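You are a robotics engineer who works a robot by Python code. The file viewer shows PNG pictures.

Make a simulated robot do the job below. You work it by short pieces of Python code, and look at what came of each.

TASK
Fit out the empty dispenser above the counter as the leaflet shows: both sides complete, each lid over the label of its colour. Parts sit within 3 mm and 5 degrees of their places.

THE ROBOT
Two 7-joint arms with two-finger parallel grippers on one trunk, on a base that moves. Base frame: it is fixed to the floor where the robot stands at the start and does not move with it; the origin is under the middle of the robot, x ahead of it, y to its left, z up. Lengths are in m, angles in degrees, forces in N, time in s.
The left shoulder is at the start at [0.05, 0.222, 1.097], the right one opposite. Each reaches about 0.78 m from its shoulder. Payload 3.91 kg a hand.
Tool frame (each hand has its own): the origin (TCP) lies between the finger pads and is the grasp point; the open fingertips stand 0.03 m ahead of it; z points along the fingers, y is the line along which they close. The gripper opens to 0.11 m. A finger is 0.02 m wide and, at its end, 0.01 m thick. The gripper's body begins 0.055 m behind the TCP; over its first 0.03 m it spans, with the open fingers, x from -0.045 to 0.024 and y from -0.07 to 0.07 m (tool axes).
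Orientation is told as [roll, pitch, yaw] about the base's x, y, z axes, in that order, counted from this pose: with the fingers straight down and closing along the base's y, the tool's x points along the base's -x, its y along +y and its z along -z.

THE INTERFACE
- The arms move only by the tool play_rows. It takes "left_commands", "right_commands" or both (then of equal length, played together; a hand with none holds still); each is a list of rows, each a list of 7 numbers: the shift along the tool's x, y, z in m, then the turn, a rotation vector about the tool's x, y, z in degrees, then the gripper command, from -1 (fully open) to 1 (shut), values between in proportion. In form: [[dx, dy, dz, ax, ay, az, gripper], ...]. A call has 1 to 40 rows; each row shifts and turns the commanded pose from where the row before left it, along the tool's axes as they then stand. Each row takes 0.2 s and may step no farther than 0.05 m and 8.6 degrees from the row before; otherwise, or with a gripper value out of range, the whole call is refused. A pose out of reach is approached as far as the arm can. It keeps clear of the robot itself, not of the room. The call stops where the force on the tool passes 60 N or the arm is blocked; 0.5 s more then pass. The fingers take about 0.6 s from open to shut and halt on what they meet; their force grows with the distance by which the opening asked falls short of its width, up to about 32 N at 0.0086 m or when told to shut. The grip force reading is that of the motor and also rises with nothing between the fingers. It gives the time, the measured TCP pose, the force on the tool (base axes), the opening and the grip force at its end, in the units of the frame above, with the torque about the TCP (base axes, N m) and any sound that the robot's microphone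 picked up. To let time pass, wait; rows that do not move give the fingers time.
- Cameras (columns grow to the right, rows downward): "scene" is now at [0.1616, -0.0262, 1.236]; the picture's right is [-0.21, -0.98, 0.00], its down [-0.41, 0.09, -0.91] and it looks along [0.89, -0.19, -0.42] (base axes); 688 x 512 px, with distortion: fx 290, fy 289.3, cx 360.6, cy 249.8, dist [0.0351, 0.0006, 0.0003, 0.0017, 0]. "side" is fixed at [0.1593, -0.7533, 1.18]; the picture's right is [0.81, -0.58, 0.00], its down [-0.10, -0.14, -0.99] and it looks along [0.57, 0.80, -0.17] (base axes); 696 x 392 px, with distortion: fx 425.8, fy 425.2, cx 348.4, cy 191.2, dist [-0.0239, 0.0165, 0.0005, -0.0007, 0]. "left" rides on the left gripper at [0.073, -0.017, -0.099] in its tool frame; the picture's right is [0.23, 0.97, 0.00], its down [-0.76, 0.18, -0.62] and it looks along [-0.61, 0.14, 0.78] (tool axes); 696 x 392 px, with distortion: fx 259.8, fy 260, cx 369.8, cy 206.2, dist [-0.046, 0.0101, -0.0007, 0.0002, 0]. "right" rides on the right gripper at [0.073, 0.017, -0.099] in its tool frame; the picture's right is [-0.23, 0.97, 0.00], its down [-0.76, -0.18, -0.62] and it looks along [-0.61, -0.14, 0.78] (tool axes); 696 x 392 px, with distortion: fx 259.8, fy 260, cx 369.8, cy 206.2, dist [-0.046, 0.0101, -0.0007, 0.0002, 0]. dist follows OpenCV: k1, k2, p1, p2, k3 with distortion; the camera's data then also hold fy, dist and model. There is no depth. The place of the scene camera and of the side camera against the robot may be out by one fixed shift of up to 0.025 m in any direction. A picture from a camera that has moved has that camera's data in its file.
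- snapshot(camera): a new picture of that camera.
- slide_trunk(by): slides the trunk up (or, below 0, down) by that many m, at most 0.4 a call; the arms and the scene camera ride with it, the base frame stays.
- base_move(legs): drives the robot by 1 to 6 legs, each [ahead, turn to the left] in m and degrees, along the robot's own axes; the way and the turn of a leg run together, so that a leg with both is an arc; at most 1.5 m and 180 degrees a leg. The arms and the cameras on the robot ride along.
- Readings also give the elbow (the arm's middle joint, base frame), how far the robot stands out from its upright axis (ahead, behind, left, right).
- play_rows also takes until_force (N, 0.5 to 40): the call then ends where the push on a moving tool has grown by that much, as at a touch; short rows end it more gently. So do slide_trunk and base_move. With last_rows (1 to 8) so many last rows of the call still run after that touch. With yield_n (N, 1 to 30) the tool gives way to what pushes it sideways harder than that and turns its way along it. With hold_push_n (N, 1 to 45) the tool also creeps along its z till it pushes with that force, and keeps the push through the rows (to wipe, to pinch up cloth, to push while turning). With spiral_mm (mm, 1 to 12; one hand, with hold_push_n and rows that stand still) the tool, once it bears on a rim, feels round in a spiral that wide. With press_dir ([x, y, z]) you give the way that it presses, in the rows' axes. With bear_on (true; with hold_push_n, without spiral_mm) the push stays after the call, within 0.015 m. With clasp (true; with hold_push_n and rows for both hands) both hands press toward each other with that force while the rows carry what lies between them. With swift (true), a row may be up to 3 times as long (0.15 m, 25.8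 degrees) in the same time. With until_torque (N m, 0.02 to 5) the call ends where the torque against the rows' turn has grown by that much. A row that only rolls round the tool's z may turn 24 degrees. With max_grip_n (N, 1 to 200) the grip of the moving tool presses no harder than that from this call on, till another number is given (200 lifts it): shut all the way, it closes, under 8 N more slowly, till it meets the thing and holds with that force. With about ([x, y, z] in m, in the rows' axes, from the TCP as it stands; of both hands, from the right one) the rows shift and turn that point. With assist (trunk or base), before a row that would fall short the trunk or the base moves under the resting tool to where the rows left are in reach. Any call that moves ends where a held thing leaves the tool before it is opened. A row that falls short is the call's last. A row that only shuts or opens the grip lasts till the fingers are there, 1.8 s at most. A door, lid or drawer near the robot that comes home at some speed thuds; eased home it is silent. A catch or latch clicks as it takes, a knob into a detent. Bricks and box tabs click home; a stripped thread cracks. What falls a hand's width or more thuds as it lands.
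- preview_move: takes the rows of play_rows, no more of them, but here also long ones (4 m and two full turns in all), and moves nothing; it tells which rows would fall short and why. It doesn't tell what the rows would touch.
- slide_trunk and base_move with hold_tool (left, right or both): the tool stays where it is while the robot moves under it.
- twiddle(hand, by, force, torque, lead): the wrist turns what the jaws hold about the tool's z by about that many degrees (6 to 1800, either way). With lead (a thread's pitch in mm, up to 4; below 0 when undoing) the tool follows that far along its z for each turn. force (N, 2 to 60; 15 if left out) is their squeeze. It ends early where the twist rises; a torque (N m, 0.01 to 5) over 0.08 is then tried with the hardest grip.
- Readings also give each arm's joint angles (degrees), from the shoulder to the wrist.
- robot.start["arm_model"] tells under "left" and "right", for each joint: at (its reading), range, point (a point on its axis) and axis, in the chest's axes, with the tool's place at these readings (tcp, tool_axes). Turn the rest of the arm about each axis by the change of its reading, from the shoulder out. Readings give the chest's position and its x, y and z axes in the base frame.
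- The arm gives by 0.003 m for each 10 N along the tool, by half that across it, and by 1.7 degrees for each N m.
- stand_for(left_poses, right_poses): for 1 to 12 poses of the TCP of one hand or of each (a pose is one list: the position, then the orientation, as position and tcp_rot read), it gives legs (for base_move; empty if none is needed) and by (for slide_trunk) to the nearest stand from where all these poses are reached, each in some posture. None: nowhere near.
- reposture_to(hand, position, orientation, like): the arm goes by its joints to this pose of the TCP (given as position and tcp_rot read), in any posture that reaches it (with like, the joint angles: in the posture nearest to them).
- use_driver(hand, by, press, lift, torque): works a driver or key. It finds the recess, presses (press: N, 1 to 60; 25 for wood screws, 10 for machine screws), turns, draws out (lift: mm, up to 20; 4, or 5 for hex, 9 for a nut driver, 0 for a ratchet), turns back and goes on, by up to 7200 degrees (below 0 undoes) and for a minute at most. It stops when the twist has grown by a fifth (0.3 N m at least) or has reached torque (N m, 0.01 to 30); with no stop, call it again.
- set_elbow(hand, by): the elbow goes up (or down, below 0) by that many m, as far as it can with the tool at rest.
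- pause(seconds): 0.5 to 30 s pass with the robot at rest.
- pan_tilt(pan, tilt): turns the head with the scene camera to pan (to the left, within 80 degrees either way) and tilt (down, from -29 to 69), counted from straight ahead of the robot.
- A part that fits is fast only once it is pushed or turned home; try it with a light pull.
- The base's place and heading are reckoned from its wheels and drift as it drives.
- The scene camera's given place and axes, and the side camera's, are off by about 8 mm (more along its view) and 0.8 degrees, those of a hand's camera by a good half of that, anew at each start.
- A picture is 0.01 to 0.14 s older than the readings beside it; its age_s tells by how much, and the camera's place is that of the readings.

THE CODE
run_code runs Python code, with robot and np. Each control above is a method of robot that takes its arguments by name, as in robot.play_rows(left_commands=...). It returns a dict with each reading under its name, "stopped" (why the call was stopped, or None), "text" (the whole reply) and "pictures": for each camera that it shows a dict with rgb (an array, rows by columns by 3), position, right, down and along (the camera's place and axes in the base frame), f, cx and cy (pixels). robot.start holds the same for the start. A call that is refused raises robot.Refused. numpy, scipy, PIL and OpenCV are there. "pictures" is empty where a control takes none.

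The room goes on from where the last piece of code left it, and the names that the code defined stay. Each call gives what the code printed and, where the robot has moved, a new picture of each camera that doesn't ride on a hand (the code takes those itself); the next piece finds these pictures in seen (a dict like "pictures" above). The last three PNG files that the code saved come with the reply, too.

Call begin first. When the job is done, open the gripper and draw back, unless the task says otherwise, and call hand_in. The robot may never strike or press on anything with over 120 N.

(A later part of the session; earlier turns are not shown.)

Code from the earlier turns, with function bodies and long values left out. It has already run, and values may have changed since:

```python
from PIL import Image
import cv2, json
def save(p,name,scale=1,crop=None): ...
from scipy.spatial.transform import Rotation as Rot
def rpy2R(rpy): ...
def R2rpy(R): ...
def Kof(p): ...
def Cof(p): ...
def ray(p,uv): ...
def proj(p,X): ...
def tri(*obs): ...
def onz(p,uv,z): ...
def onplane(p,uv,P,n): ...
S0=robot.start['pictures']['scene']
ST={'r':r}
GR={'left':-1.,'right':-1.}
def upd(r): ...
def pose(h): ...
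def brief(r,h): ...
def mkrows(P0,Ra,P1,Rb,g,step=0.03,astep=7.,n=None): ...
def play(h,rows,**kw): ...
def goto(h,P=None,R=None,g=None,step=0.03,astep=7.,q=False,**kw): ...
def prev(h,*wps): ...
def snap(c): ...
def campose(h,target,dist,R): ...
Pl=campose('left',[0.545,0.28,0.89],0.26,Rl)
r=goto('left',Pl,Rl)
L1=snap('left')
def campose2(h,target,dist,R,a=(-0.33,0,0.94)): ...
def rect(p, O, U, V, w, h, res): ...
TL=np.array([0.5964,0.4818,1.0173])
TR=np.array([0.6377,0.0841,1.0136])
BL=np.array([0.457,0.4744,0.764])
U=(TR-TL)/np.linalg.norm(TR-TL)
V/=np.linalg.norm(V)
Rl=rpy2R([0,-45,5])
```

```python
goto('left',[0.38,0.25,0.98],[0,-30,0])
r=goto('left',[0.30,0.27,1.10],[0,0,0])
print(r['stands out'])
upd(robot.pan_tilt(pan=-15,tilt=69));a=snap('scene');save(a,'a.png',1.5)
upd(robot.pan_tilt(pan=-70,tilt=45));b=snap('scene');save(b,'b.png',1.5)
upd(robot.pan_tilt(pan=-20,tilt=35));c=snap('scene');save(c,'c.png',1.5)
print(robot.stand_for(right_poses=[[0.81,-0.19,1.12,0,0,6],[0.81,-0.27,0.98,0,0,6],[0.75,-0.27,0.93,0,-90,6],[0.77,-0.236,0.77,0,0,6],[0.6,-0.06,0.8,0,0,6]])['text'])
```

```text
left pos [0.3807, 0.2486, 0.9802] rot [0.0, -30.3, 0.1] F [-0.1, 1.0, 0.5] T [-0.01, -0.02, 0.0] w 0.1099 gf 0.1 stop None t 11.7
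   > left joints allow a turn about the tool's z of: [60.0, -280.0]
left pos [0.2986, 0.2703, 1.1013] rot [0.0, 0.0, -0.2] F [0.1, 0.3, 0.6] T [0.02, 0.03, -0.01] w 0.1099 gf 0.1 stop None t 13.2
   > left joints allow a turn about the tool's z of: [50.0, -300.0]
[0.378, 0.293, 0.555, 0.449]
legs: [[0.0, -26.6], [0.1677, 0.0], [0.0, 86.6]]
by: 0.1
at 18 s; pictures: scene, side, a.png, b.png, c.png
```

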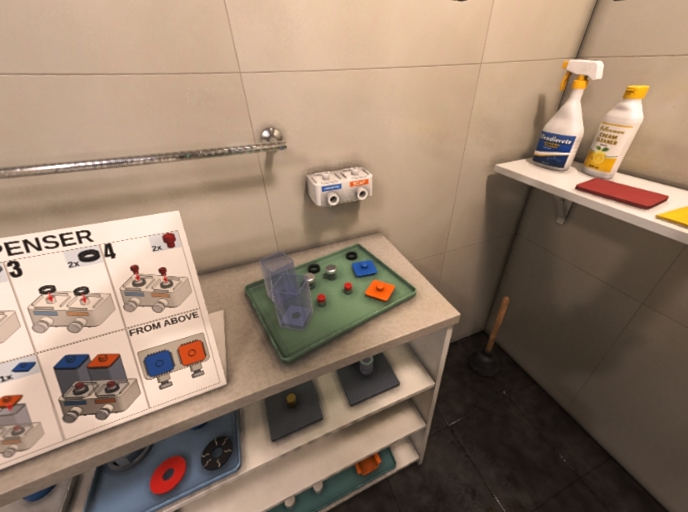

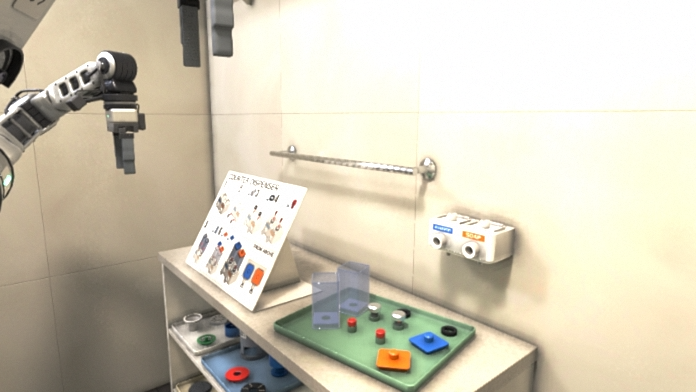

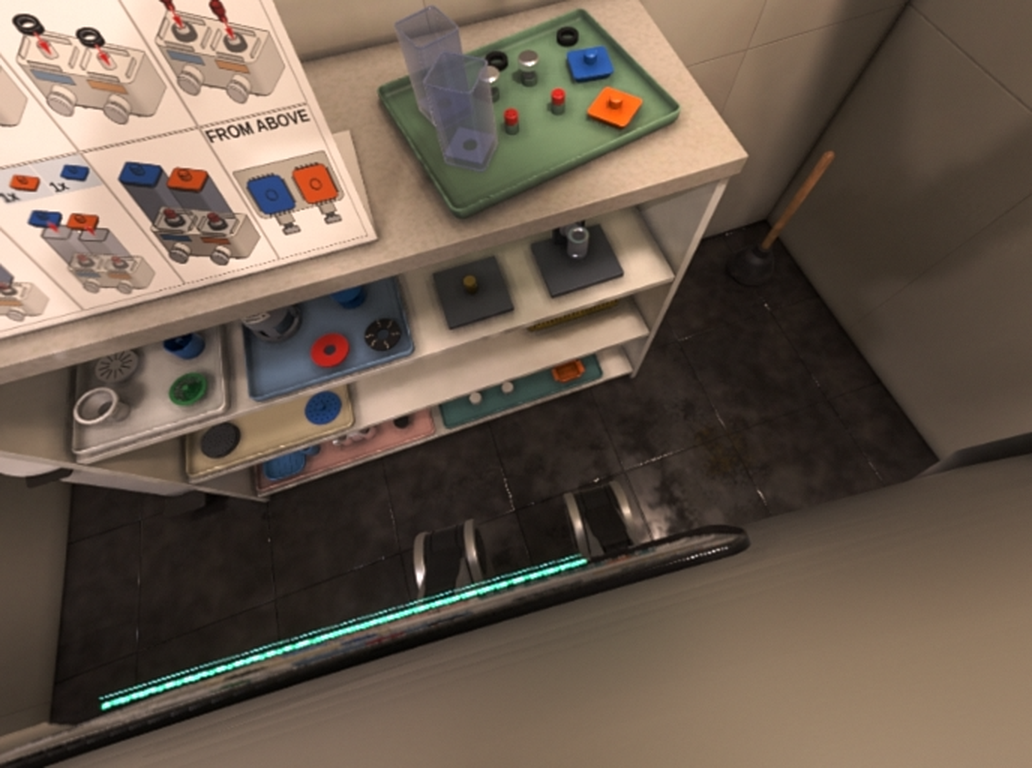

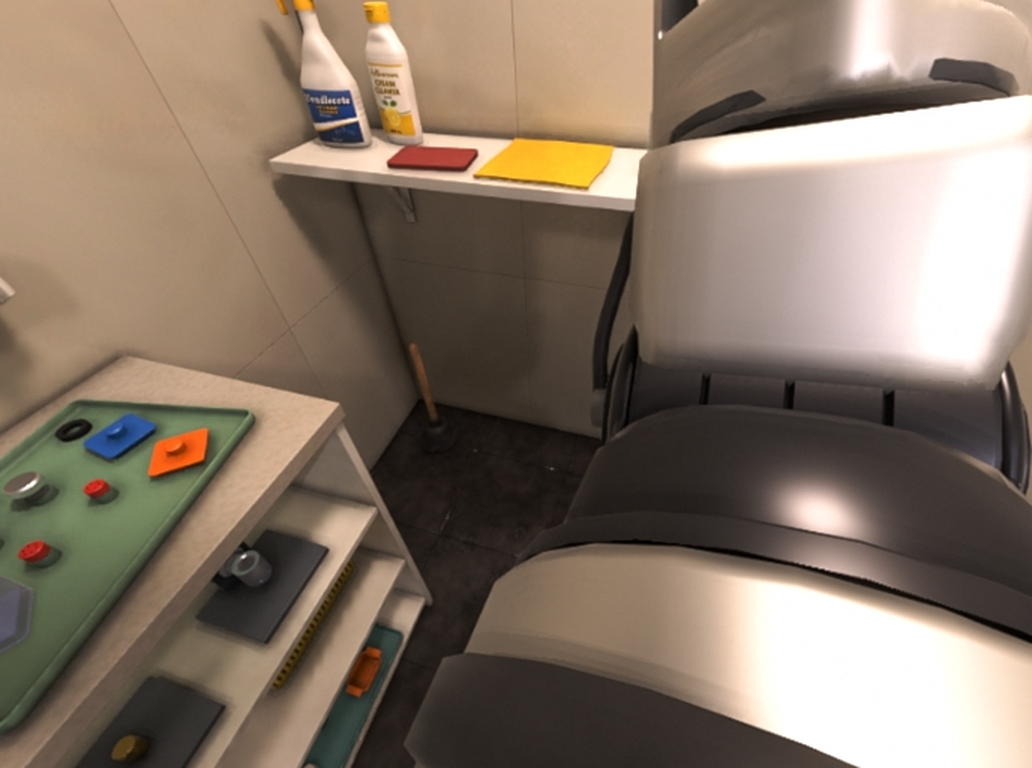

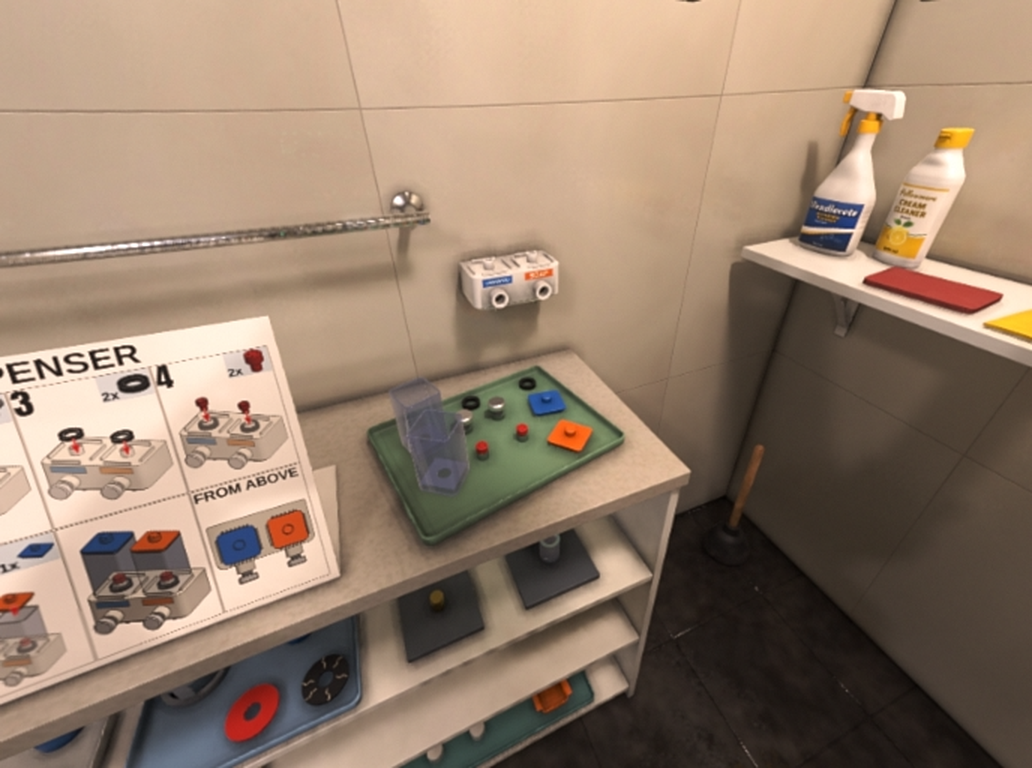

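```python
for nm,uv,z in [('cntR',(747,158),0.75),('cntmid',(0,355),0.75),('footR',(634,377),0.0),('footL',(258,500),0),('wheelR',(598,487),0.1),('wheelL',(445,528),0.1),('wallfloor',(766,222),0),('wallfloor2',(940,458),0)]:
    print(nm,onz(a,np.array(uv)/1.5,z))
print('shelf',tri((b,np.array((271,160))/1.5),(S0,(545,233))),tri((c,np.array((743,248))/1.5),(b,np.array((271,160))/1.5)))
AM=robot.start['arm_model']
def fk(h,q,full=False):
    m=AM[h];R=np.eye(3);t=np.zeros(3);pts=[];axs=[]
    for i in range(7):
        p=np.array(m['point'][i]);ax=np.array(m['axis'][i]);ax=ax/np.linalg.norm(ax)
        pts.append(R@p+t);axs.append(R@ax)
        Ri=Rot.from_rotvec(ax*np.radians(q[i]-m['at'][i])).as_matrix()
        t=R@(p-Ri@p)+t;R=R@Ri
    P=R@np.array(m['tcp'])+t;Rt=R@np.array(m['tool_axes']).T
    return (P,Rt,np.array(pts),np.array(axs)) if full else (P,Rt)
r=ST['r']
for h in ('left','right'):
    P,R=fk(h,r[h+'_joint angles']);print(P+r['chest position'],R2rpy(R),r[h+'_position'],r[h+'_tcp_rot'])
pt=np.array(AM['right']['point']);print(np.linalg.norm(pt[3]-pt[1]),np.linalg.norm(pt[5]-pt[3]))
```

```text
cntR [ 0.4717 -0.377   0.75  ]
cntmid [0.4185 0.4485 0.75  ]
footR [ 0.4682 -0.3891  0.    ]
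footL [0.3995 0.647  0.    ]
wheelR [ 0.1948 -0.1812  0.1   ]
wheelL [0.1986 0.1847 0.1   ]
wallfloor [ 0.8713 -0.9813  0.    ]
wallfloor2 [ 0.0538 -1.0691  0.    ]
shelf (array([ 0.8954, -0.7839,  0.8828]), array([0.008, 0.008])) (array([ 0.8927, -0.7801,  0.8825]), array([0.0063, 0.0063]))
[0.2992 0.2701 1.1011] [ 0.0252 -0.0804 -0.0252] [0.2984, 0.2701, 1.1016] [0.1, 0.0, -0.1]
[ 0.3306 -0.232   1.2824] [-0.0052 -0.0668 -0.1467] [0.3299, -0.2321, 1.2834] [0.0, -0.1, -0.1]
0.29827586224835556 0.2886857460977248
at 18 s; pictures: none, as the robot has not moved
```

```python
goto('left',[0.27,0.25,1.10],[0,25,0])
p=snap('left')
Image.fromarray(rect(p,[0.6,0.5,0.1],[0,-1,0],[-1,0,0],1.0,0.6,0.001)).save('a.png')
save(p,'b.png',2)
print(p['position'])
```

```text
left pos [0.2716, 0.2506, 1.0986] rot [0.3, 25.1, -0.1] F [-1.1, 0.3, -1.0] T [-0.01, 0.03, 0.02] w 0.1099 gf 0.0 stop None t 19.1
   > left joints allow a turn about the tool's z of: [50.0, -310.0]
[0.2464 0.2339 1.2198]
at 19 s; pictures: scene, side, a.png, b.png
```

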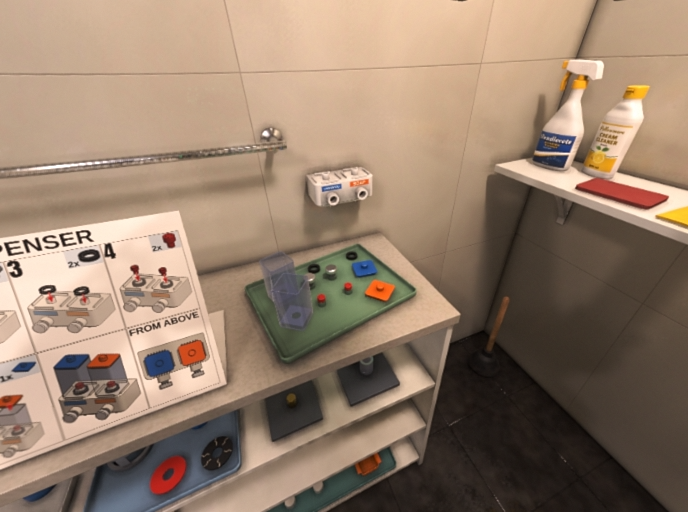

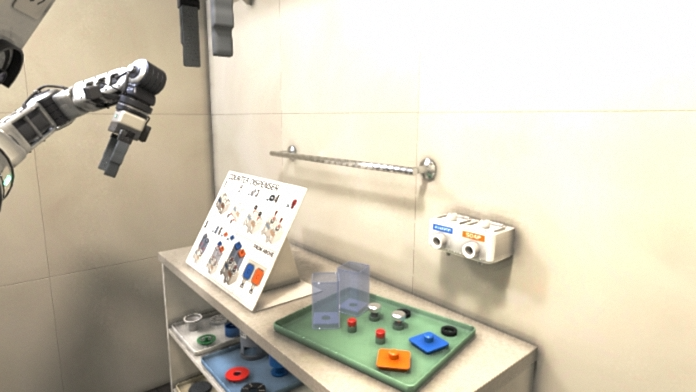

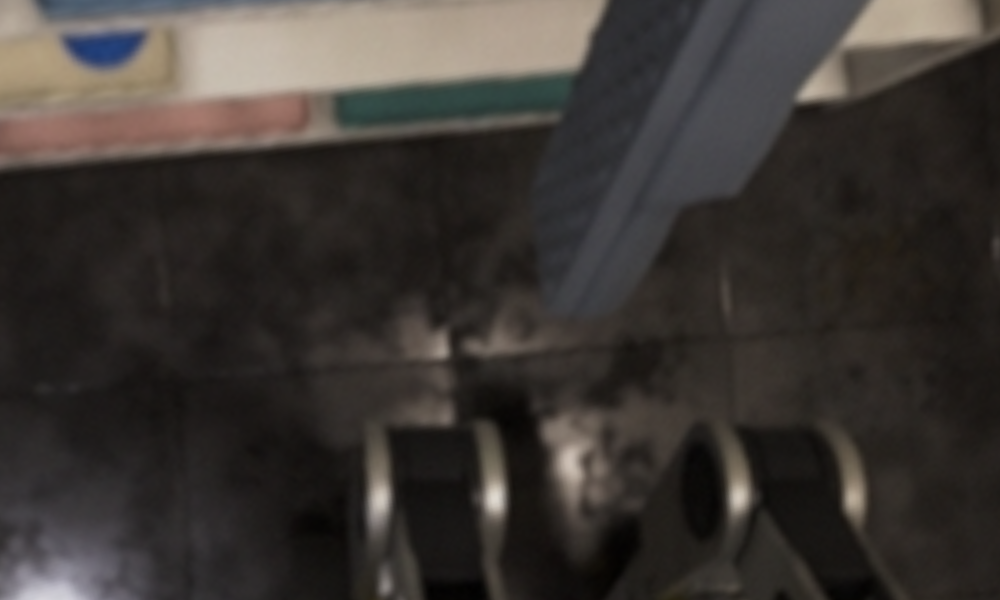

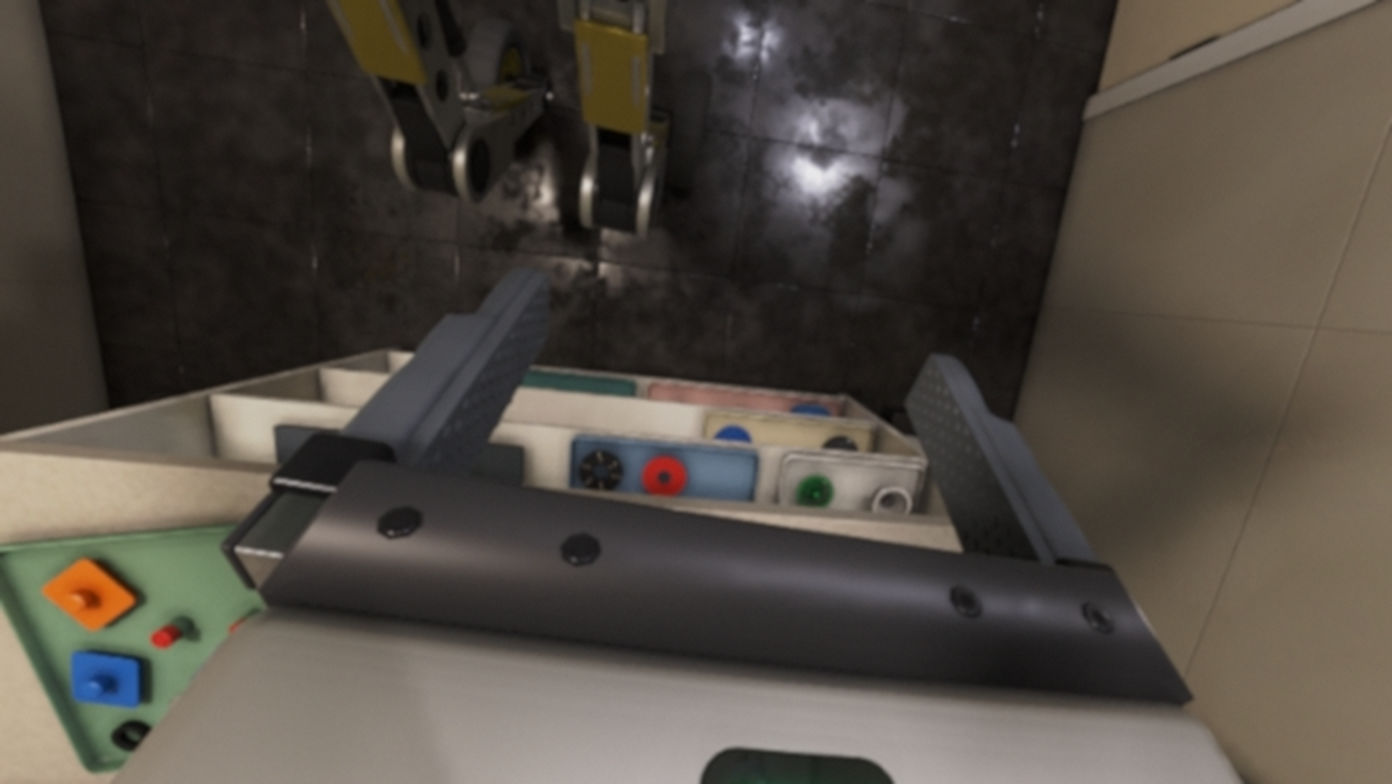

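```python
print(tri((a,np.array((600,490))/1.5),(p,np.array((432,188))/2)),tri((a,np.array((445,532))/1.5),(p,np.array((615,228))/2)))
goto('left',[0.28,0.22,1.17],[0,0,0])
r=upd(robot.base_move(legs=[[0,-50],[0.13,0],[0,54],[0.10,0]]))
print(r['text'])
upd(robot.pan_tilt(pan=-10,tilt=45))
```

```text
(array([ 0.1772, -0.1447,  0.386 ]), array([0.0131, 0.0131])) (array([0.179 , 0.1225, 0.4019]), array([0.0138, 0.0138]))
left pos [0.28, 0.22, 1.1702] rot [0.0, 0.1, 0.2] F [0.2, 0.1, -0.1] T [-0.01, 0.01, -0.04] w 0.1099 gf 0.0 stop None t 20.3
   > left joints allow a turn about the tool's z of: [60.0, -300.0]
t: 27.4
left_position: [0.4526, 0.1292, 1.1699]
left_tcp_rot: [-0.3, 0.1, 2.1]
left_wrist_force: [-0.5, -0.1, -0.1]
left_torque: [0.02, 0.06, 0.0]
left_grip_width: 0.1099
left_finger_force: 0.0
left_joint angles: [142.9, 55.8, -94.9, 114.8, -44.6, 110.9, -113.1]
left_elbow: [0.3291, 0.3643, 1.2431]
right_position: [0.5166, -0.3213, 1.2814]
right_tcp_rot: [0.0, -0.1, 1.8]
right_wrist_force: [-0.6, -0.4, -0.4]
right_torque: [0.01, 0.01, -0.02]
right_grip_width: 0.1099
right_finger_force: 0.1
right_joint angles: [-11.0, 146.7, 47.6, 81.9, 146.9, -112.5, 35.4]
right_elbow: [0.3043, -0.4701, 1.3464]
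trunk travel left (down, up): [-0.339, 0.143]
robot x, y, heading: [0.1764, -0.1017, 1.7]
stands out: [0.377, 0.293, 0.52, 0.448]
chest position: [0.1803, -0.0994, 1.0975]
chest axes: [[0.9994, 0.0332, 0.0003], [-0.0332, 0.9994, 0.0], [-0.0003, 0.0, 1.0]]
head pan, tilt: [-20.0, 35.0]
at 29 s; pictures: scene, side
```

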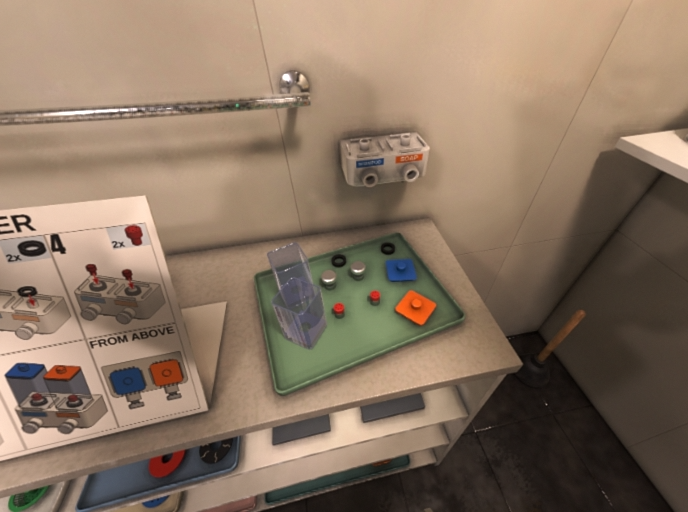

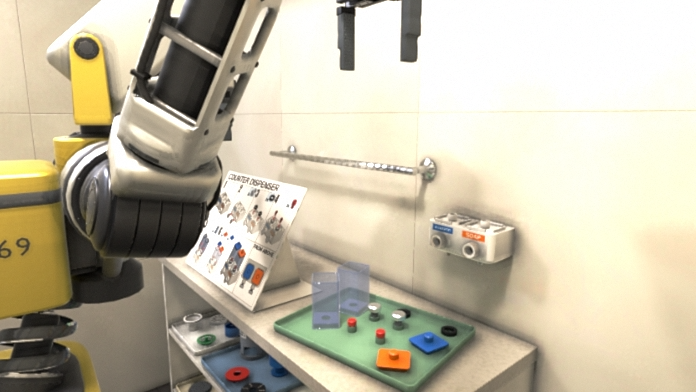

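```python
r=upd(robot.base_move(legs=[[0.04,0]]))
print(r['robot x, y, heading'],r['chest position'],r['stopped'])
prev('right',([0.58,-0.25,1.1],[0,0,4]),([0.66,-0.2,0.93],[0,0,4]))
r=goto('right',[0.58,-0.25,1.1],[0,0,4])
print(r['right_joint angles'],r['right_elbow'])
p=snap('right');save(p,'a.png',2)
```

```text
[0.1914, -0.0989, 1.7] [0.1896, -0.0989, 1.097] stopped in leg 1: the robot was blocked (the scanner: something stands in the base's way); the commanded pose is now the measured one
right hand would fall short: row 5 (row 5: joint 1, 2 at its end (1 is at the shoulder); short by 0.047 m and 0.0 degrees; another posture of the arm reaches the last pose; with assist the robot looks for a place from which the rows are in reach)
right pos [0.5794, -0.2519, 1.0977] rot [-0.2, 0.0, 3.9] F [1.1, -0.4, -0.6] T [-0.02, 0.02, 0.0] w 0.1099 gf 0.0 stop None t 32.7
   > right joints allow a turn about the tool's z of: [120.0, -230.0]
   > stops so far: 1
[-37.7, 142.0, 60.7, 104.3, 129.4, -88.4, 52.9] [0.4104, -0.4872, 1.2854]
at 33 s; pictures: scene, side, a.png
```

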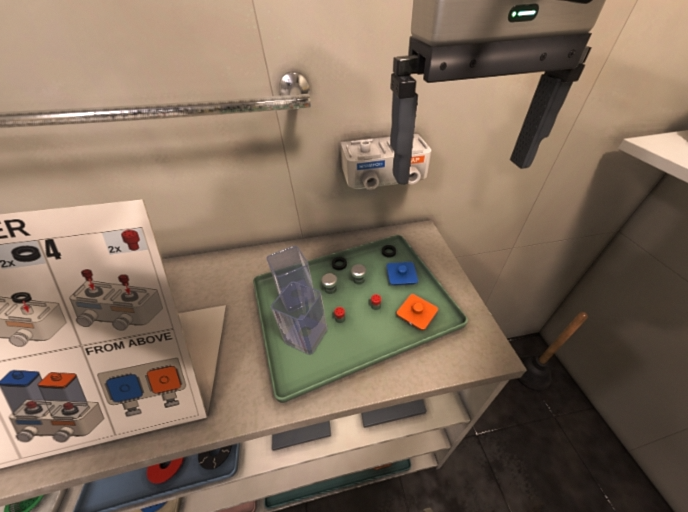

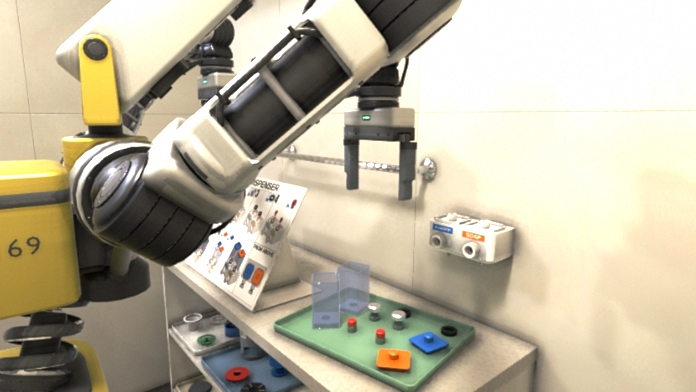

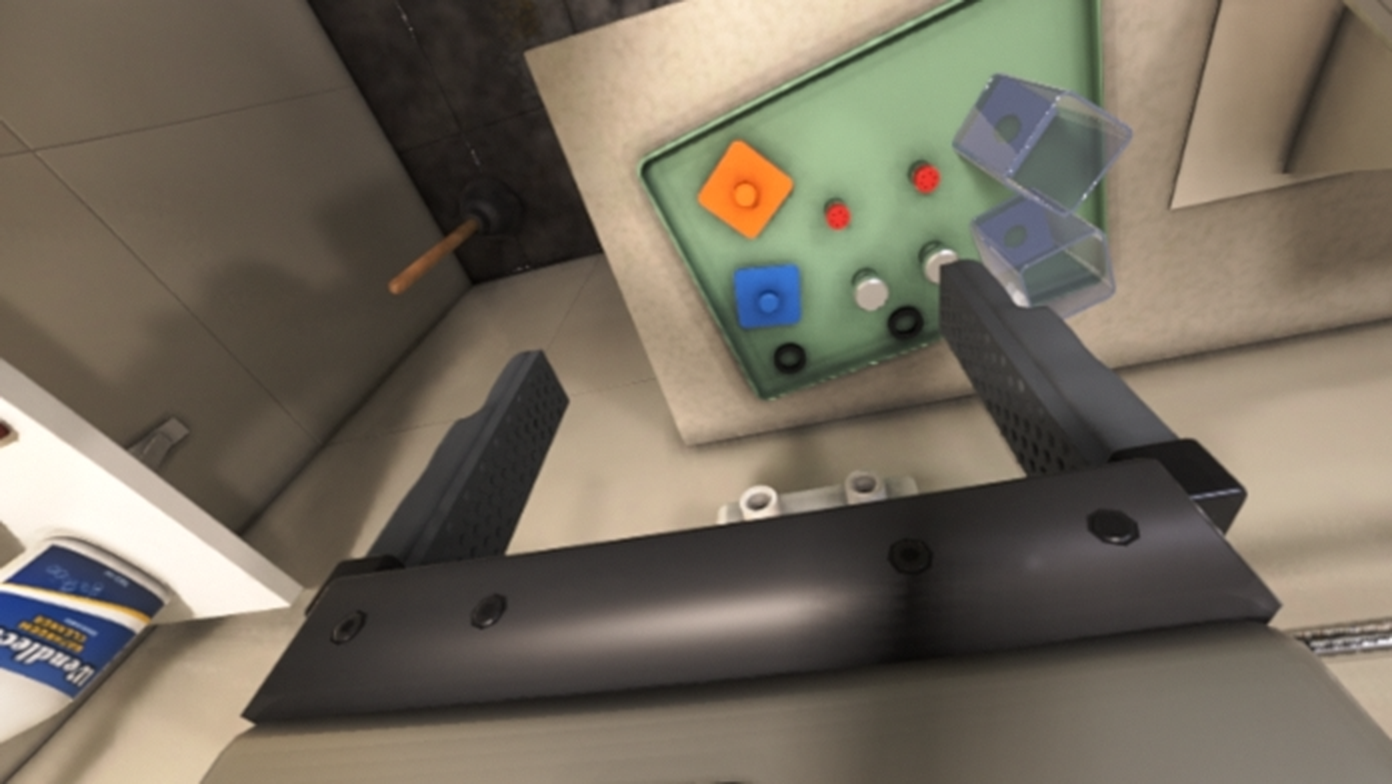

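```python
from scipy.optimize import least_squares
def ik(h,P,R,q0,wq=0.002,dz=0):
    r=ST['r'];C=np.array(r['chest position'])+[0,0,dz];A=np.array(r['chest axes']).T
    R=np.array(R,float)
    if R.shape==(3,):R=rpy2R(R)
    Pc=A.T@(np.array(P)-C);Rc=A.T@R
    rg=np.array(AM[h]['range']);mid=rg.mean(1);half=(rg[:,1]-rg[:,0])/2
    def f(q):
        p,Rq=fk(h,q)
        return np.r_[(p-Pc)*10,Rot.from_matrix(Rq@Rc.T).as_rotvec()*2,wq*10*((q-mid)/half)**3]
    s=least_squares(f,np.clip(q0,rg[:,0]+1,rg[:,1]-1),bounds=(rg[:,0],rg[:,1]))
    e=f(s.x);el=A@fk(h,s.x,True)[2][3]+C
    return s.x,np.linalg.norm(e[:3])/10,np.degrees(np.linalg.norm(e[3:6])/2),el
rng=np.random.default_rng(0)
rg=np.array(AM['right']['range'])
for P,R in [([0.7,-0.16,0.82],[0,0,4]),([0.74,-0.23,0.93],[0,-90,4]),([0.81,-0.2,1.0],[0,-20,4])]:
    sols=[]
    for i in range(14):
        q,e,ea,el=ik('right',P,R,rng.uniform(rg[:,0],rg[:,1]))
        if e<0.002 and ea<0.5 and not any(np.abs(q-s).max()<15 for s in sols): sols.append(q);print(P,R,q.round(0),el)
    print()
```

```text
[0.7, -0.16, 0.82] [0, 0, 4] [ 82.  20. -94.  75.  85. -81.  54.] [ 0.5333 -0.3913  1.0555]
[0.7, -0.16, 0.82] [0, 0, 4] [  85.   19. -100.   75.  -91.   78. -126.] [ 0.5356 -0.3894  1.0707]

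[0.74, -0.23, 0.93] [0, -90, 4] [ 20.  27. -38. 114. -35. -48.  63.] [ 0.3575 -0.4417  0.8481]
[0.74, -0.23, 0.93] [0, -90, 4] [  32.   37.  -54.  114.  145.   56. -102.] [ 0.3923 -0.482   0.8932]

[0.81, -0.2, 1.0] [0, -20, 4] [ 99.  20. -90.  64.  83. -82.  42.] [ 0.5314 -0.3953  1.143 ]
[0.81, -0.2, 1.0] [0, -20, 4] [ 103.   20.  -97.   64.  -91.   78. -138.] [ 0.5287 -0.3945  1.1584]
at 33 s; pictures: none, as the robot has not moved
```

```python
r=ST['r'];q0=np.array(r['right_joint angles'])
q1,e,ea,el=ik('right',[0.58,-0.27,1.12],[0,0,4],[110,45,-95,110,70,-85,60]);print(q1,e,ea,el)
C=np.array(r['chest position']);A=np.array(r['chest axes']).T
for t in np.linspace(0,1,9):
    P,R,pts,_=fk('right',q0+(q1-q0)*t,True);print(round(t,2),A@P+C,A@pts[3]+C,A@pts[5]+C)
```

```text
[ 129.9972   44.0981  -99.7483  102.2438  121.9194 -101.9065   56.9675] 9.3045671636436e-06 0.0038872578628978732 [ 0.4294 -0.5063  1.2403]
0.0 [ 0.5803 -0.2514  1.0981] [ 0.41   -0.4834  1.2847] [ 0.5806 -0.2506  1.2881]
0.12 [ 0.5805 -0.3675  1.1387] [ 0.3262 -0.5372  1.2841] [ 0.5591 -0.3721  1.3274]
0.25 [ 0.5556 -0.452   1.1423] [ 0.2635 -0.5795  1.2413] [ 0.521  -0.481   1.3268]
0.38 [ 0.541  -0.4864  1.1142] [ 0.2409 -0.6067  1.1763] [ 0.5011 -0.551   1.2883]
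0.5 [ 0.55   -0.4689  1.0827] [ 0.2631 -0.6164  1.1165] [ 0.5179 -0.5664  1.2426]
0.62 [ 0.5704 -0.4138  1.0708] [ 0.3178 -0.6088  1.0874] [ 0.5592 -0.5269  1.223 ]
0.75 [ 0.5832 -0.3459  1.0794] [ 0.3808 -0.5857  1.1026] [ 0.594  -0.4475  1.2396]
0.88 [ 0.5834 -0.2915  1.097 ] [ 0.4248 -0.5503  1.1592] [ 0.6002 -0.353   1.276 ]
1.0 [ 0.58 -0.27  1.12] [ 0.4294 -0.5063  1.2403] [ 0.58 -0.27  1.31]
at 33 s; pictures: none, as the robot has not moved
```

```python
r=upd(robot.reposture_to(hand='right',position=[0.58,-0.27,1.12],orientation=[0,0,4],like=[float(x) for x in q1]));brief(r,'right');print(r['right_joint angles'],r['right_elbow'])
prev('right',([0.62,-0.2,0.95],[0,0,4]),([0.68,-0.2,0.88],[0,0,4]))
r=goto('right',[0.62,-0.2,0.95],[0,0,4]);print(r['right_joint angles'],r['right_elbow'])
T1=snap('right');save(T1,'a.png',2)
```

```text
right pos [0.5805, -0.27, 1.1204] rot [0.0, -0.3, 3.8] F [0.1, 0.4, 0.2] T [0.03, 0.02, 0.0] w 0.1099 gf 0.0 stop None t 38.5
   > stops so far: 1
[126.6, 44.5, -95.5, 102.5, 120.1, -103.7, 58.4] [0.4354, -0.5088, 1.2305]
every row is in reach
right pos [0.618, -0.1993, 0.9484] rot [0.0, 0.4, 3.9] F [0.6, -0.3, 0.9] T [-0.02, -0.03, 0.01] w 0.1099 gf 0.1 stop None t 40.3
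   > right joints allow a turn about the tool's z of: [110.0, -230.0]
   > stops so far: 1
[108.0, 33.3, -104.8, 103.2, 104.0, -82.4, 65.0] [0.4997, -0.4592, 1.1772]
at 40 s; pictures: scene, side, a.png
```

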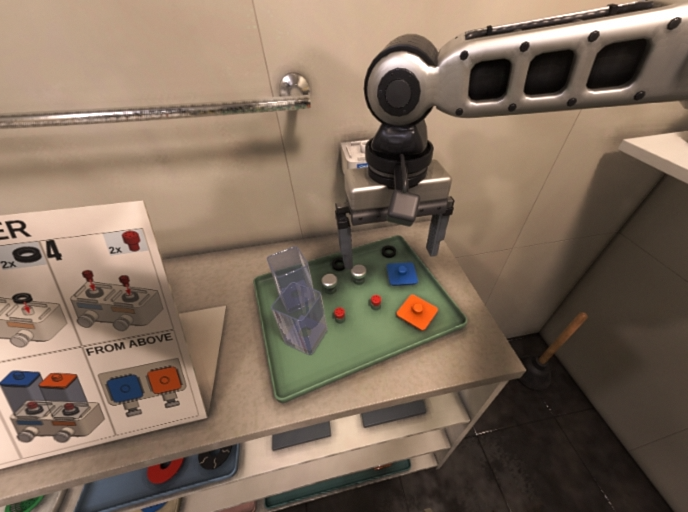

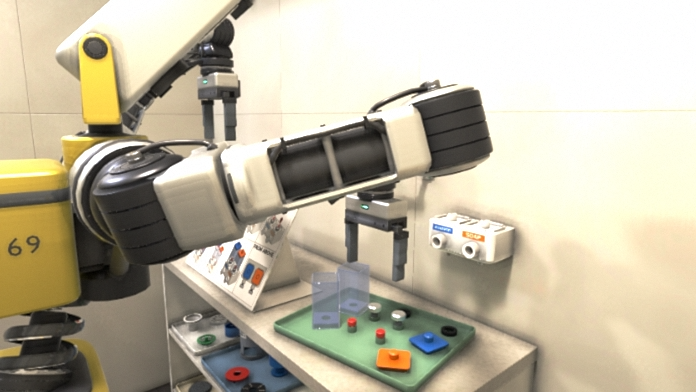

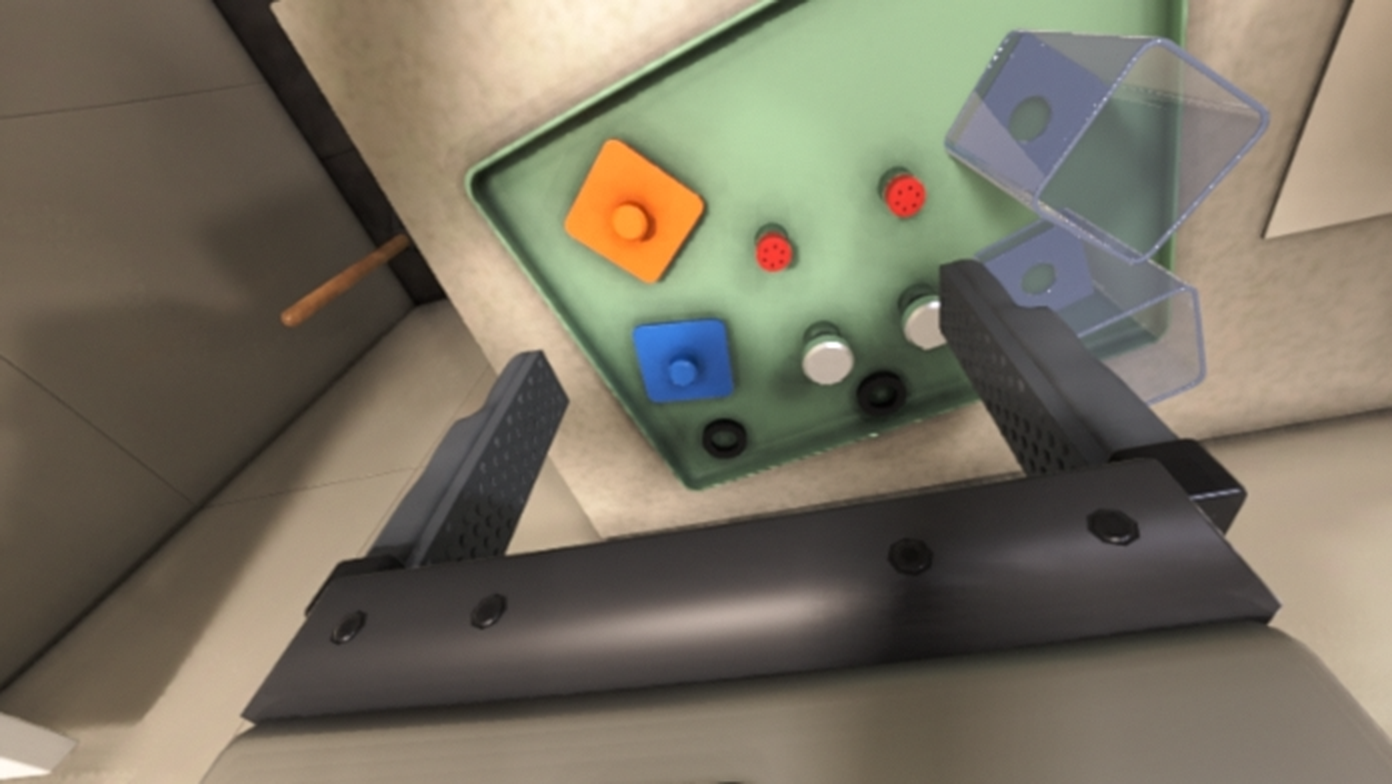

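```python
def shot(h):
    p=snap(h);p['tool']=pose(h);return p
def settle(h,n=2):
    return play(h,[[0,0,0,0,0,0,GR[h]]]*n)
VIEWS=[]
Tc=np.array([0.66,-0.2,0.77])
plan=[([0,0,4],0.27),([0,0,45],0.27),([0,0,85],0.28),([0,-20,60],0.28),([0,-25,10],0.29),([0,-15,-35],0.28),([0,0,-70],0.28),([0,12,-40],0.27),([0,18,4],0.27),([20,5,4],0.27),([-20,0,4],0.28),([0,0,4],0.20)]
wps=[(campose2('right',Tc,d,rpy2R(o)),o) for o,d in plan]
for w in wps: print(w)
prev('right',*wps)
```

```text
(array([ 0.6448, -0.2181,  0.9258]), [0, 0, 4])
(array([ 0.6604, -0.2236,  0.9258]), [0, 0, 45])
(array([ 0.6752, -0.2212,  0.9352]), [0, 0, 85])
(array([ 0.6372, -0.2735,  0.9185]), [0, -20, 60])
(array([ 0.5697, -0.2332,  0.9185]), [0, -25, 10])
(array([ 0.5996, -0.1785,  0.9245]), [0, -15, -35])
(array([ 0.6373, -0.1873,  0.9352]), [0, 0, -70])
(array([ 0.6616, -0.2235,  0.9258]), [0, 12, -40])
(array([ 0.6936, -0.2147,  0.9232]), [0, 18, 4])
(array([ 0.6607, -0.2694,  0.9114]), [20, 5, 4])
(array([ 0.6375, -0.161 ,  0.931 ]), [-20, 0, 4])
(array([ 0.6679, -0.2165,  0.8597]), [0, 0, 4])
every row is in reach
at 40 s; pictures: scene, side
```

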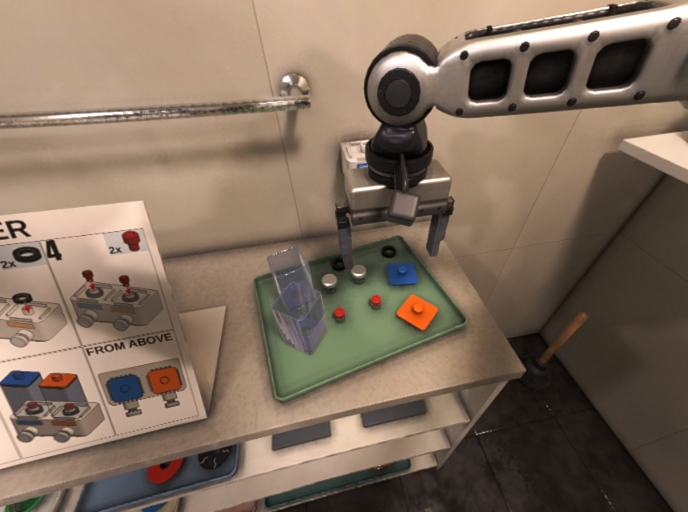

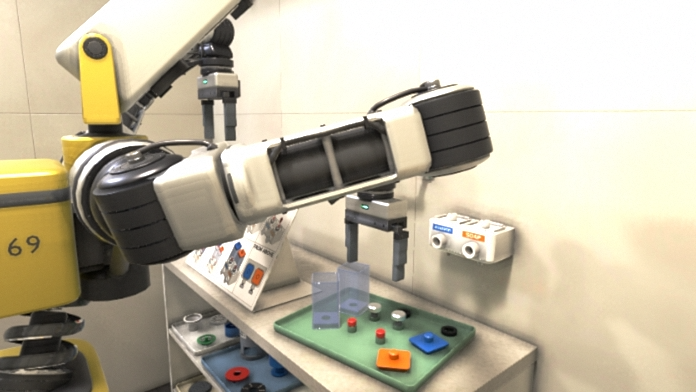

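```python
for P,o in wps:
    r=goto('right',P+[-0.03,0,0.005],o,q=True)
    if r['stopped']: brief(r,'right');break
    settle('right')
    VIEWS.append(shot('right'))
def sheet(ims,cols,name):
    h,w=ims[0].shape[:2];rows=(len(ims)+cols-1)//cols
    S=np.zeros((rows*h,cols*w,3),np.uint8)
    for i,im in enumerate(ims): S[i//cols*h:i//cols*h+h,i%cols*w:i%cols*w+w]=im
    Image.fromarray(S).save(name)
sheet([v['rgb'] for v in VIEWS],3,'a.png')
save(VIEWS[-1],'b.png',4,(220,0,570,260))
for v in VIEWS:
    P,R=v['tool'];print(R.T@(v['position']-P),(R.T@Cof(v))[:,2],v['age_s'])
```

```text
[ 0.0738  0.0161 -0.0981] [-0.6059 -0.1437  0.7825] 0.022
[ 0.076   0.017  -0.0973] [-0.6068 -0.1429  0.782 ] 0.024
[ 0.0707  0.0179 -0.1   ] [-0.6083 -0.1418  0.7809] 0.026
[ 0.0749  0.0189 -0.1001] [-0.6061 -0.1448  0.7821] 0.027
[ 0.0752  0.0178 -0.1   ] [-0.6057 -0.1419  0.7829] 0.03
[ 0.0741  0.0152 -0.0996] [-0.6058 -0.1411  0.7829] 0.032
[ 0.0734  0.0155 -0.0989] [-0.605  -0.1429  0.7833] 0.034
[ 0.0723  0.0132 -0.0986] [-0.6065 -0.14    0.7826] 0.035
[ 0.0743  0.0158 -0.0977] [-0.6054 -0.1407  0.7834] 0.037
[ 0.0747  0.0158 -0.1008] [-0.609  -0.1413  0.7805] 0.039
[ 0.0744  0.0163 -0.0975] [-0.6078 -0.1408  0.7815] 0.041
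[ 0.0742  0.0164 -0.0988] [-0.6078 -0.1413  0.7815] 0.042
at 65 s; pictures: scene, side, b.png
```

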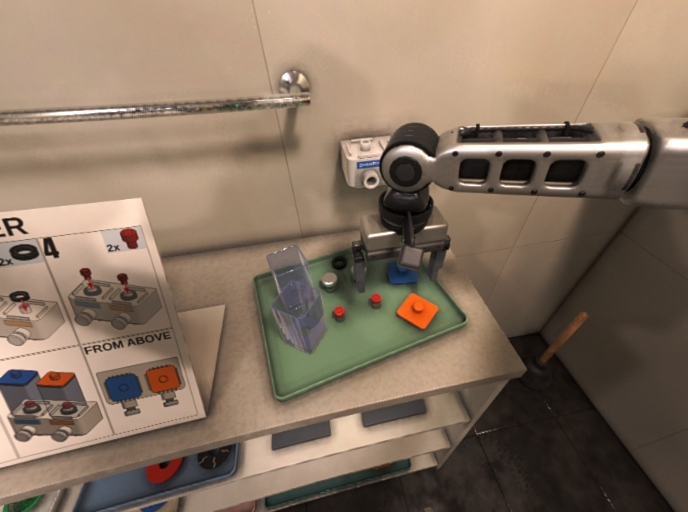

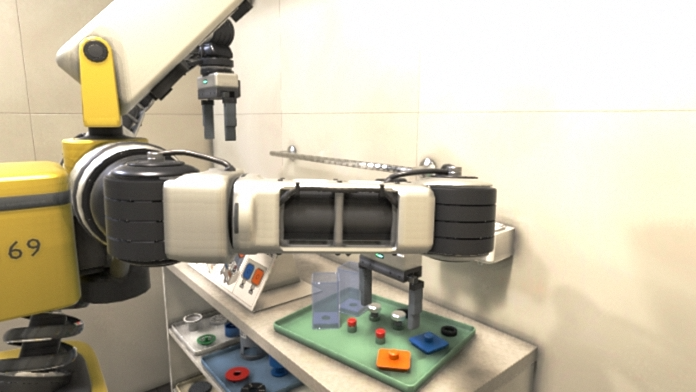

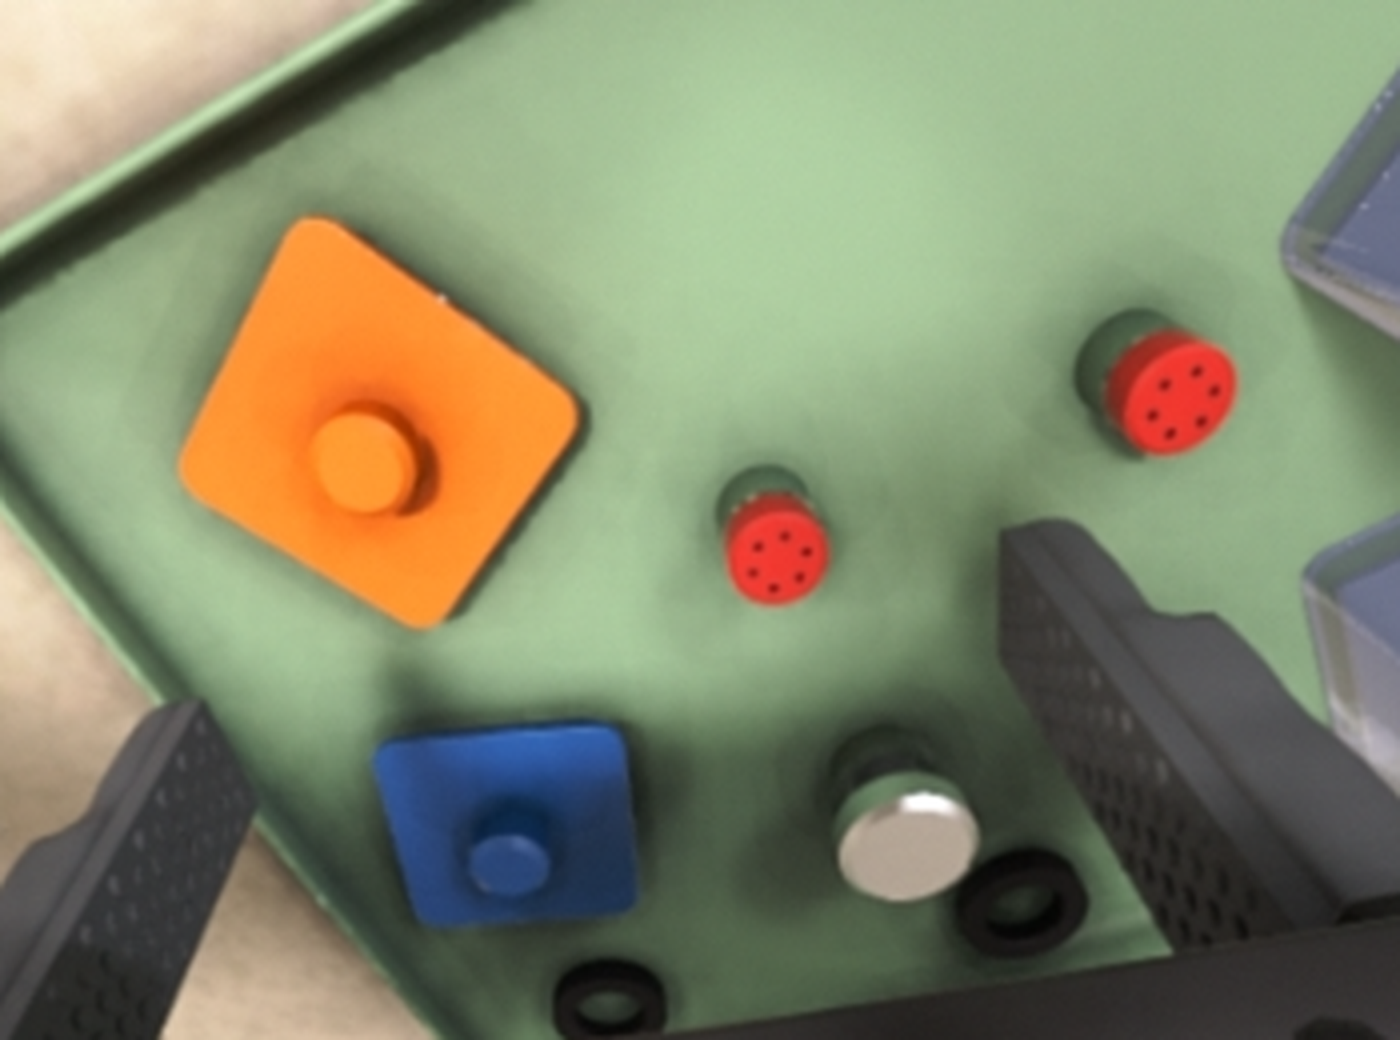

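```python
from scipy import ndimage as ndi
def score(rgb,kind):
    f=rgb.astype(float);R_,G_,B_=f[...,0],f[...,1],f[...,2]
    if kind=='red': return (R_-G_)-40
    if kind=='orange': return (R_-G_)-35
    if kind=='blue': return (B_-G_)-10
    if kind=='ring': return 45-G_
def blob(p,X,kind,half):
    res=0.00025
    im=rect(p,[X[0]-half,X[1]-half,X[2]],[1,0,0],[0,1,0],2*half,2*half,res)
    if (im.sum(2)==0).mean()>0.15: return None
    m=score(im,kind)>0
    lab,n=ndi.label(ndi.binary_fill_holes(m))
    if n==0:return None
    ar=ndi.sum(np.ones_like(lab),lab,range(1,n+1));k=np.argmax(ar)+1;mm=lab==k
    if mm[0].any() or mm[-1].any() or mm[:,0].any() or mm[:,-1].any(): return None
    cy,cx=ndi.center_of_mass(mm)
    Y=np.array([X[0]-half+cx*res,X[1]-half+cy*res,X[2]])
    return Y,ar[k-1]*res*res*1e6,im,mm
v=VIEWS[-1]
init={'or':((220+380/4,420/4),0.76,'orange',0.055),'bl':((220+510/4,825/4),0.76,'blue',0.055),'vR':((220+778/4,550/4),0.772,'red',0.025),'vL':((220+1172/4,392/4),0.772,'red',0.025)}
F={}
for k,(uv,z,kind,half) in init.items():
    F[k]=onz(v,uv,z)
F['gR']=onz(T1,(724/2,438/2),0.756);F['gL']=onz(T1,(881/2,393/2),0.756)
KIND={k:(x[2],x[3]) for k,x in init.items()};KIND['gR']=KIND['gL']=('ring',0.027)
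print(F)
def detect():
    O=[]
    for i,v in enumerate(VIEWS):
        s=''
        for k in F:
            b=blob(v,F[k],*KIND[k])
            if b is not None:
                O.append((i,k,proj(v,b[0])[0],b[1]));s+=' %s(%.4f,%.4f,%d)'%(k,b[0][0],b[0][1],b[1])
        print(i,s)
    return O
O=detect()
print(robot.snapshot(camera='right')['text'])
```

```text
{'or': array([ 0.62 , -0.259,  0.76 ]), 'bl': array([ 0.7224, -0.2547,  0.76  ]), 'vR': array([ 0.6532, -0.1856,  0.772 ]), 'vL': array([ 0.6331, -0.1132,  0.772 ]), 'gR': array([ 0.7925, -0.2404,  0.756 ]), 'gL': array([ 0.7692, -0.125 ,  0.756 ])}
0  or(0.6239,-0.2596,3582) bl(0.7209,-0.2531,3690) vR(0.6522,-0.1865,366) vL(0.6327,-0.1156,368) gR(0.7934,-0.2397,1140)
1  or(0.6225,-0.2580,3543) bl(0.7195,-0.2515,3653) vR(0.6508,-0.1854,367) vL(0.6314,-0.1148,398) gR(0.7920,-0.2388,1113) gL(0.7705,-0.1253,1277)
2  bl(0.7185,-0.2458,3638) vR(0.6497,-0.1796,347) vL(0.6300,-0.1083,417) gR(0.7925,-0.2336,1068) gL(0.7705,-0.1185,1194)
3  or(0.6248,-0.2508,3690) bl(0.7225,-0.2446,3706) vR(0.6529,-0.1781,444) vL(0.6333,-0.1065,505) gR(0.7953,-0.2326,1089)
4  or(0.6318,-0.2587,3792) bl(0.7292,-0.2519,4046) vR(0.6591,-0.1845,487) vL(0.6394,-0.1128,506)
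5  or(0.6262,-0.2659,3777) bl(0.7238,-0.2595,3832) vR(0.6544,-0.1918,427) vL(0.6351,-0.1204,380) gR(0.7966,-0.2450,1023) gL(0.7735,-0.1281,1026)
6  or(0.6189,-0.2639,3638) bl(0.7129,-0.2596,3259) vR(0.6476,-0.1906,346) gR(0.7877,-0.2304,191) gL(0.7703,-0.1273,1561)
7  or(0.6200,-0.2622,3595) bl(0.7171,-0.2558,3674) vR(0.6487,-0.1889,335) vL(0.6293,-0.1181,339) gR(0.7908,-0.2421,1070) gL(0.7708,-0.1283,1278)
8  or(0.6195,-0.2605,3573) bl(0.7166,-0.2539,3655) vR(0.6484,-0.1874,329) vL(0.6288,-0.1163,347) gR(0.7879,-0.2413,865) gL(0.7679,-0.1243,1041)
9  or(0.6229,-0.2558,3620) bl(0.7208,-0.2493,3712) vR(0.6515,-0.1827,392) vL(0.6320,-0.1115,433) gR(0.7937,-0.2370,1115) gL(0.7706,-0.1204,973)
10  or(0.6236,-0.2644,3708) bl(0.7204,-0.2576,3784) vR(0.6517,-0.1908,389) vL(0.6324,-0.1199,363) gR(0.7922,-0.2429,1117) gL(0.7719,-0.1270,1381)
11  or(0.6242,-0.2615,3788) bl(0.7238,-0.2552,3855) vR(0.6532,-0.1863,391) vL(0.6331,-0.1135,412) gR(0.7960,-0.2410,1104)
taken
at 65 s; pictures: none, as the robot has not moved
```

```python
MC=np.mean([v['tool'][1].T@(v['position']-v['tool'][0]) for v in VIEWS],0)
MR=Rot.from_matrix([v['tool'][1].T@Cof(v) for v in VIEWS]).mean().as_matrix()
print(MC,MR)
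def corr(p,x,src='cam'):
    q=dict(p);C=Cof(p);pos=np.array(p['position'])
    if src=='tool':
        P,R=p['tool'];C=R@MR;pos=P+R@MC
    q['position']=pos+C@x[:3];C2=C@Rot.from_rotvec(x[3:6]).as_matrix()
    q['right'],q['down'],q['along']=C2.T
    return q
keys=['or','bl','vR','vL']
Og=[o for o in O if o[1] in keys and not(o[0]==6 and o[1]=='bl')]
def ba(src):
    def f(x):
        cs=[corr(v,x,src) for v in VIEWS]
        return np.concatenate([proj(cs[i],x[6+3*keys.index(k):9+3*keys.index(k)])[0]-uv for i,k,uv,_ in Og])
    s=least_squares(f,np.r_[np.zeros(6),np.concatenate([F[k] for k in keys])],x_scale=0.001)
    e=f(s.x);cov=np.linalg.inv(s.jac.T@s.jac)*e.var()
    print(src,'rms',e.std(),'dt(tool)',MR@s.x[:3],'drot',np.degrees(s.x[3:6]));print(s.x[6:].reshape(-1,3));print('sd',np.sqrt(np.diag(cov))[:9])
    e=e.reshape(-1,2)
    for i in range(len(VIEWS)): print(i,e[[j for j,o in enumerate(Og) if o[0]==i]].mean(0).round(2),end=';')
    print()
    return s.x
xc=ba('cam');xt=ba('tool')
```

```text
[ 0.074   0.0163 -0.099 ] [[-0.2271 -0.7618 -0.6067]
 [ 0.9739 -0.1772 -0.142 ]
 [ 0.0006 -0.6231  0.7822]]
cam rms 0.6362816509452189 dt(tool) [0.001  0.0017 0.0052] drot [-0.4    -0.0891  0.0505]
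[[ 0.619  -0.2559  0.7723]
 [ 0.7104 -0.2498  0.7727]
 [ 0.6462 -0.1869  0.7823]
 [ 0.6278 -0.1201  0.7825]]
sd [0.001  0.0012 0.0027 0.0031 0.0059 0.0123 0.0007 0.0007 0.0007]
0 [-0.34  0.05];1 [1.24 1.39];2 [ 0.23 -1.91];3 [-0.29  0.19];4 [-0.25  0.06];5 [-0.42 -0.3 ];6 [0.29 0.42];7 [ 0.04 -0.64];8 [0.33 0.29];9 [-0.36 -0.48];10 [-0.1   0.82];11 [-0.11 -0.12];
tool rms 0.6147062465014274 dt(tool) [-0.0015  0.0012  0.0025] drot [-0.172   0.1328 -0.3609]
[[ 0.6213 -0.2555  0.7751]
 [ 0.7131 -0.249   0.7742]
 [ 0.6482 -0.1866  0.7842]
 [ 0.6295 -0.1193  0.7837]]
sd [0.0009 0.0012 0.0027 0.003  0.0057 0.0118 0.0007 0.0007 0.0006]
0 [-0.93  0.32];1 [-0.06 -0.75];2 [0.16 1.03];3 [-0.29 -0.32];4 [ 0.95 -0.49];5 [ 0.39 -0.24];6 [ 0.94 -0.61];7 [-0.92  0.44];8 [-0.08 -0.95];9 [0.24 0.67];10 [-0.23  0.84];11 [0.34 0.03];
at 65 s; pictures: none, as the robot has not moved
```

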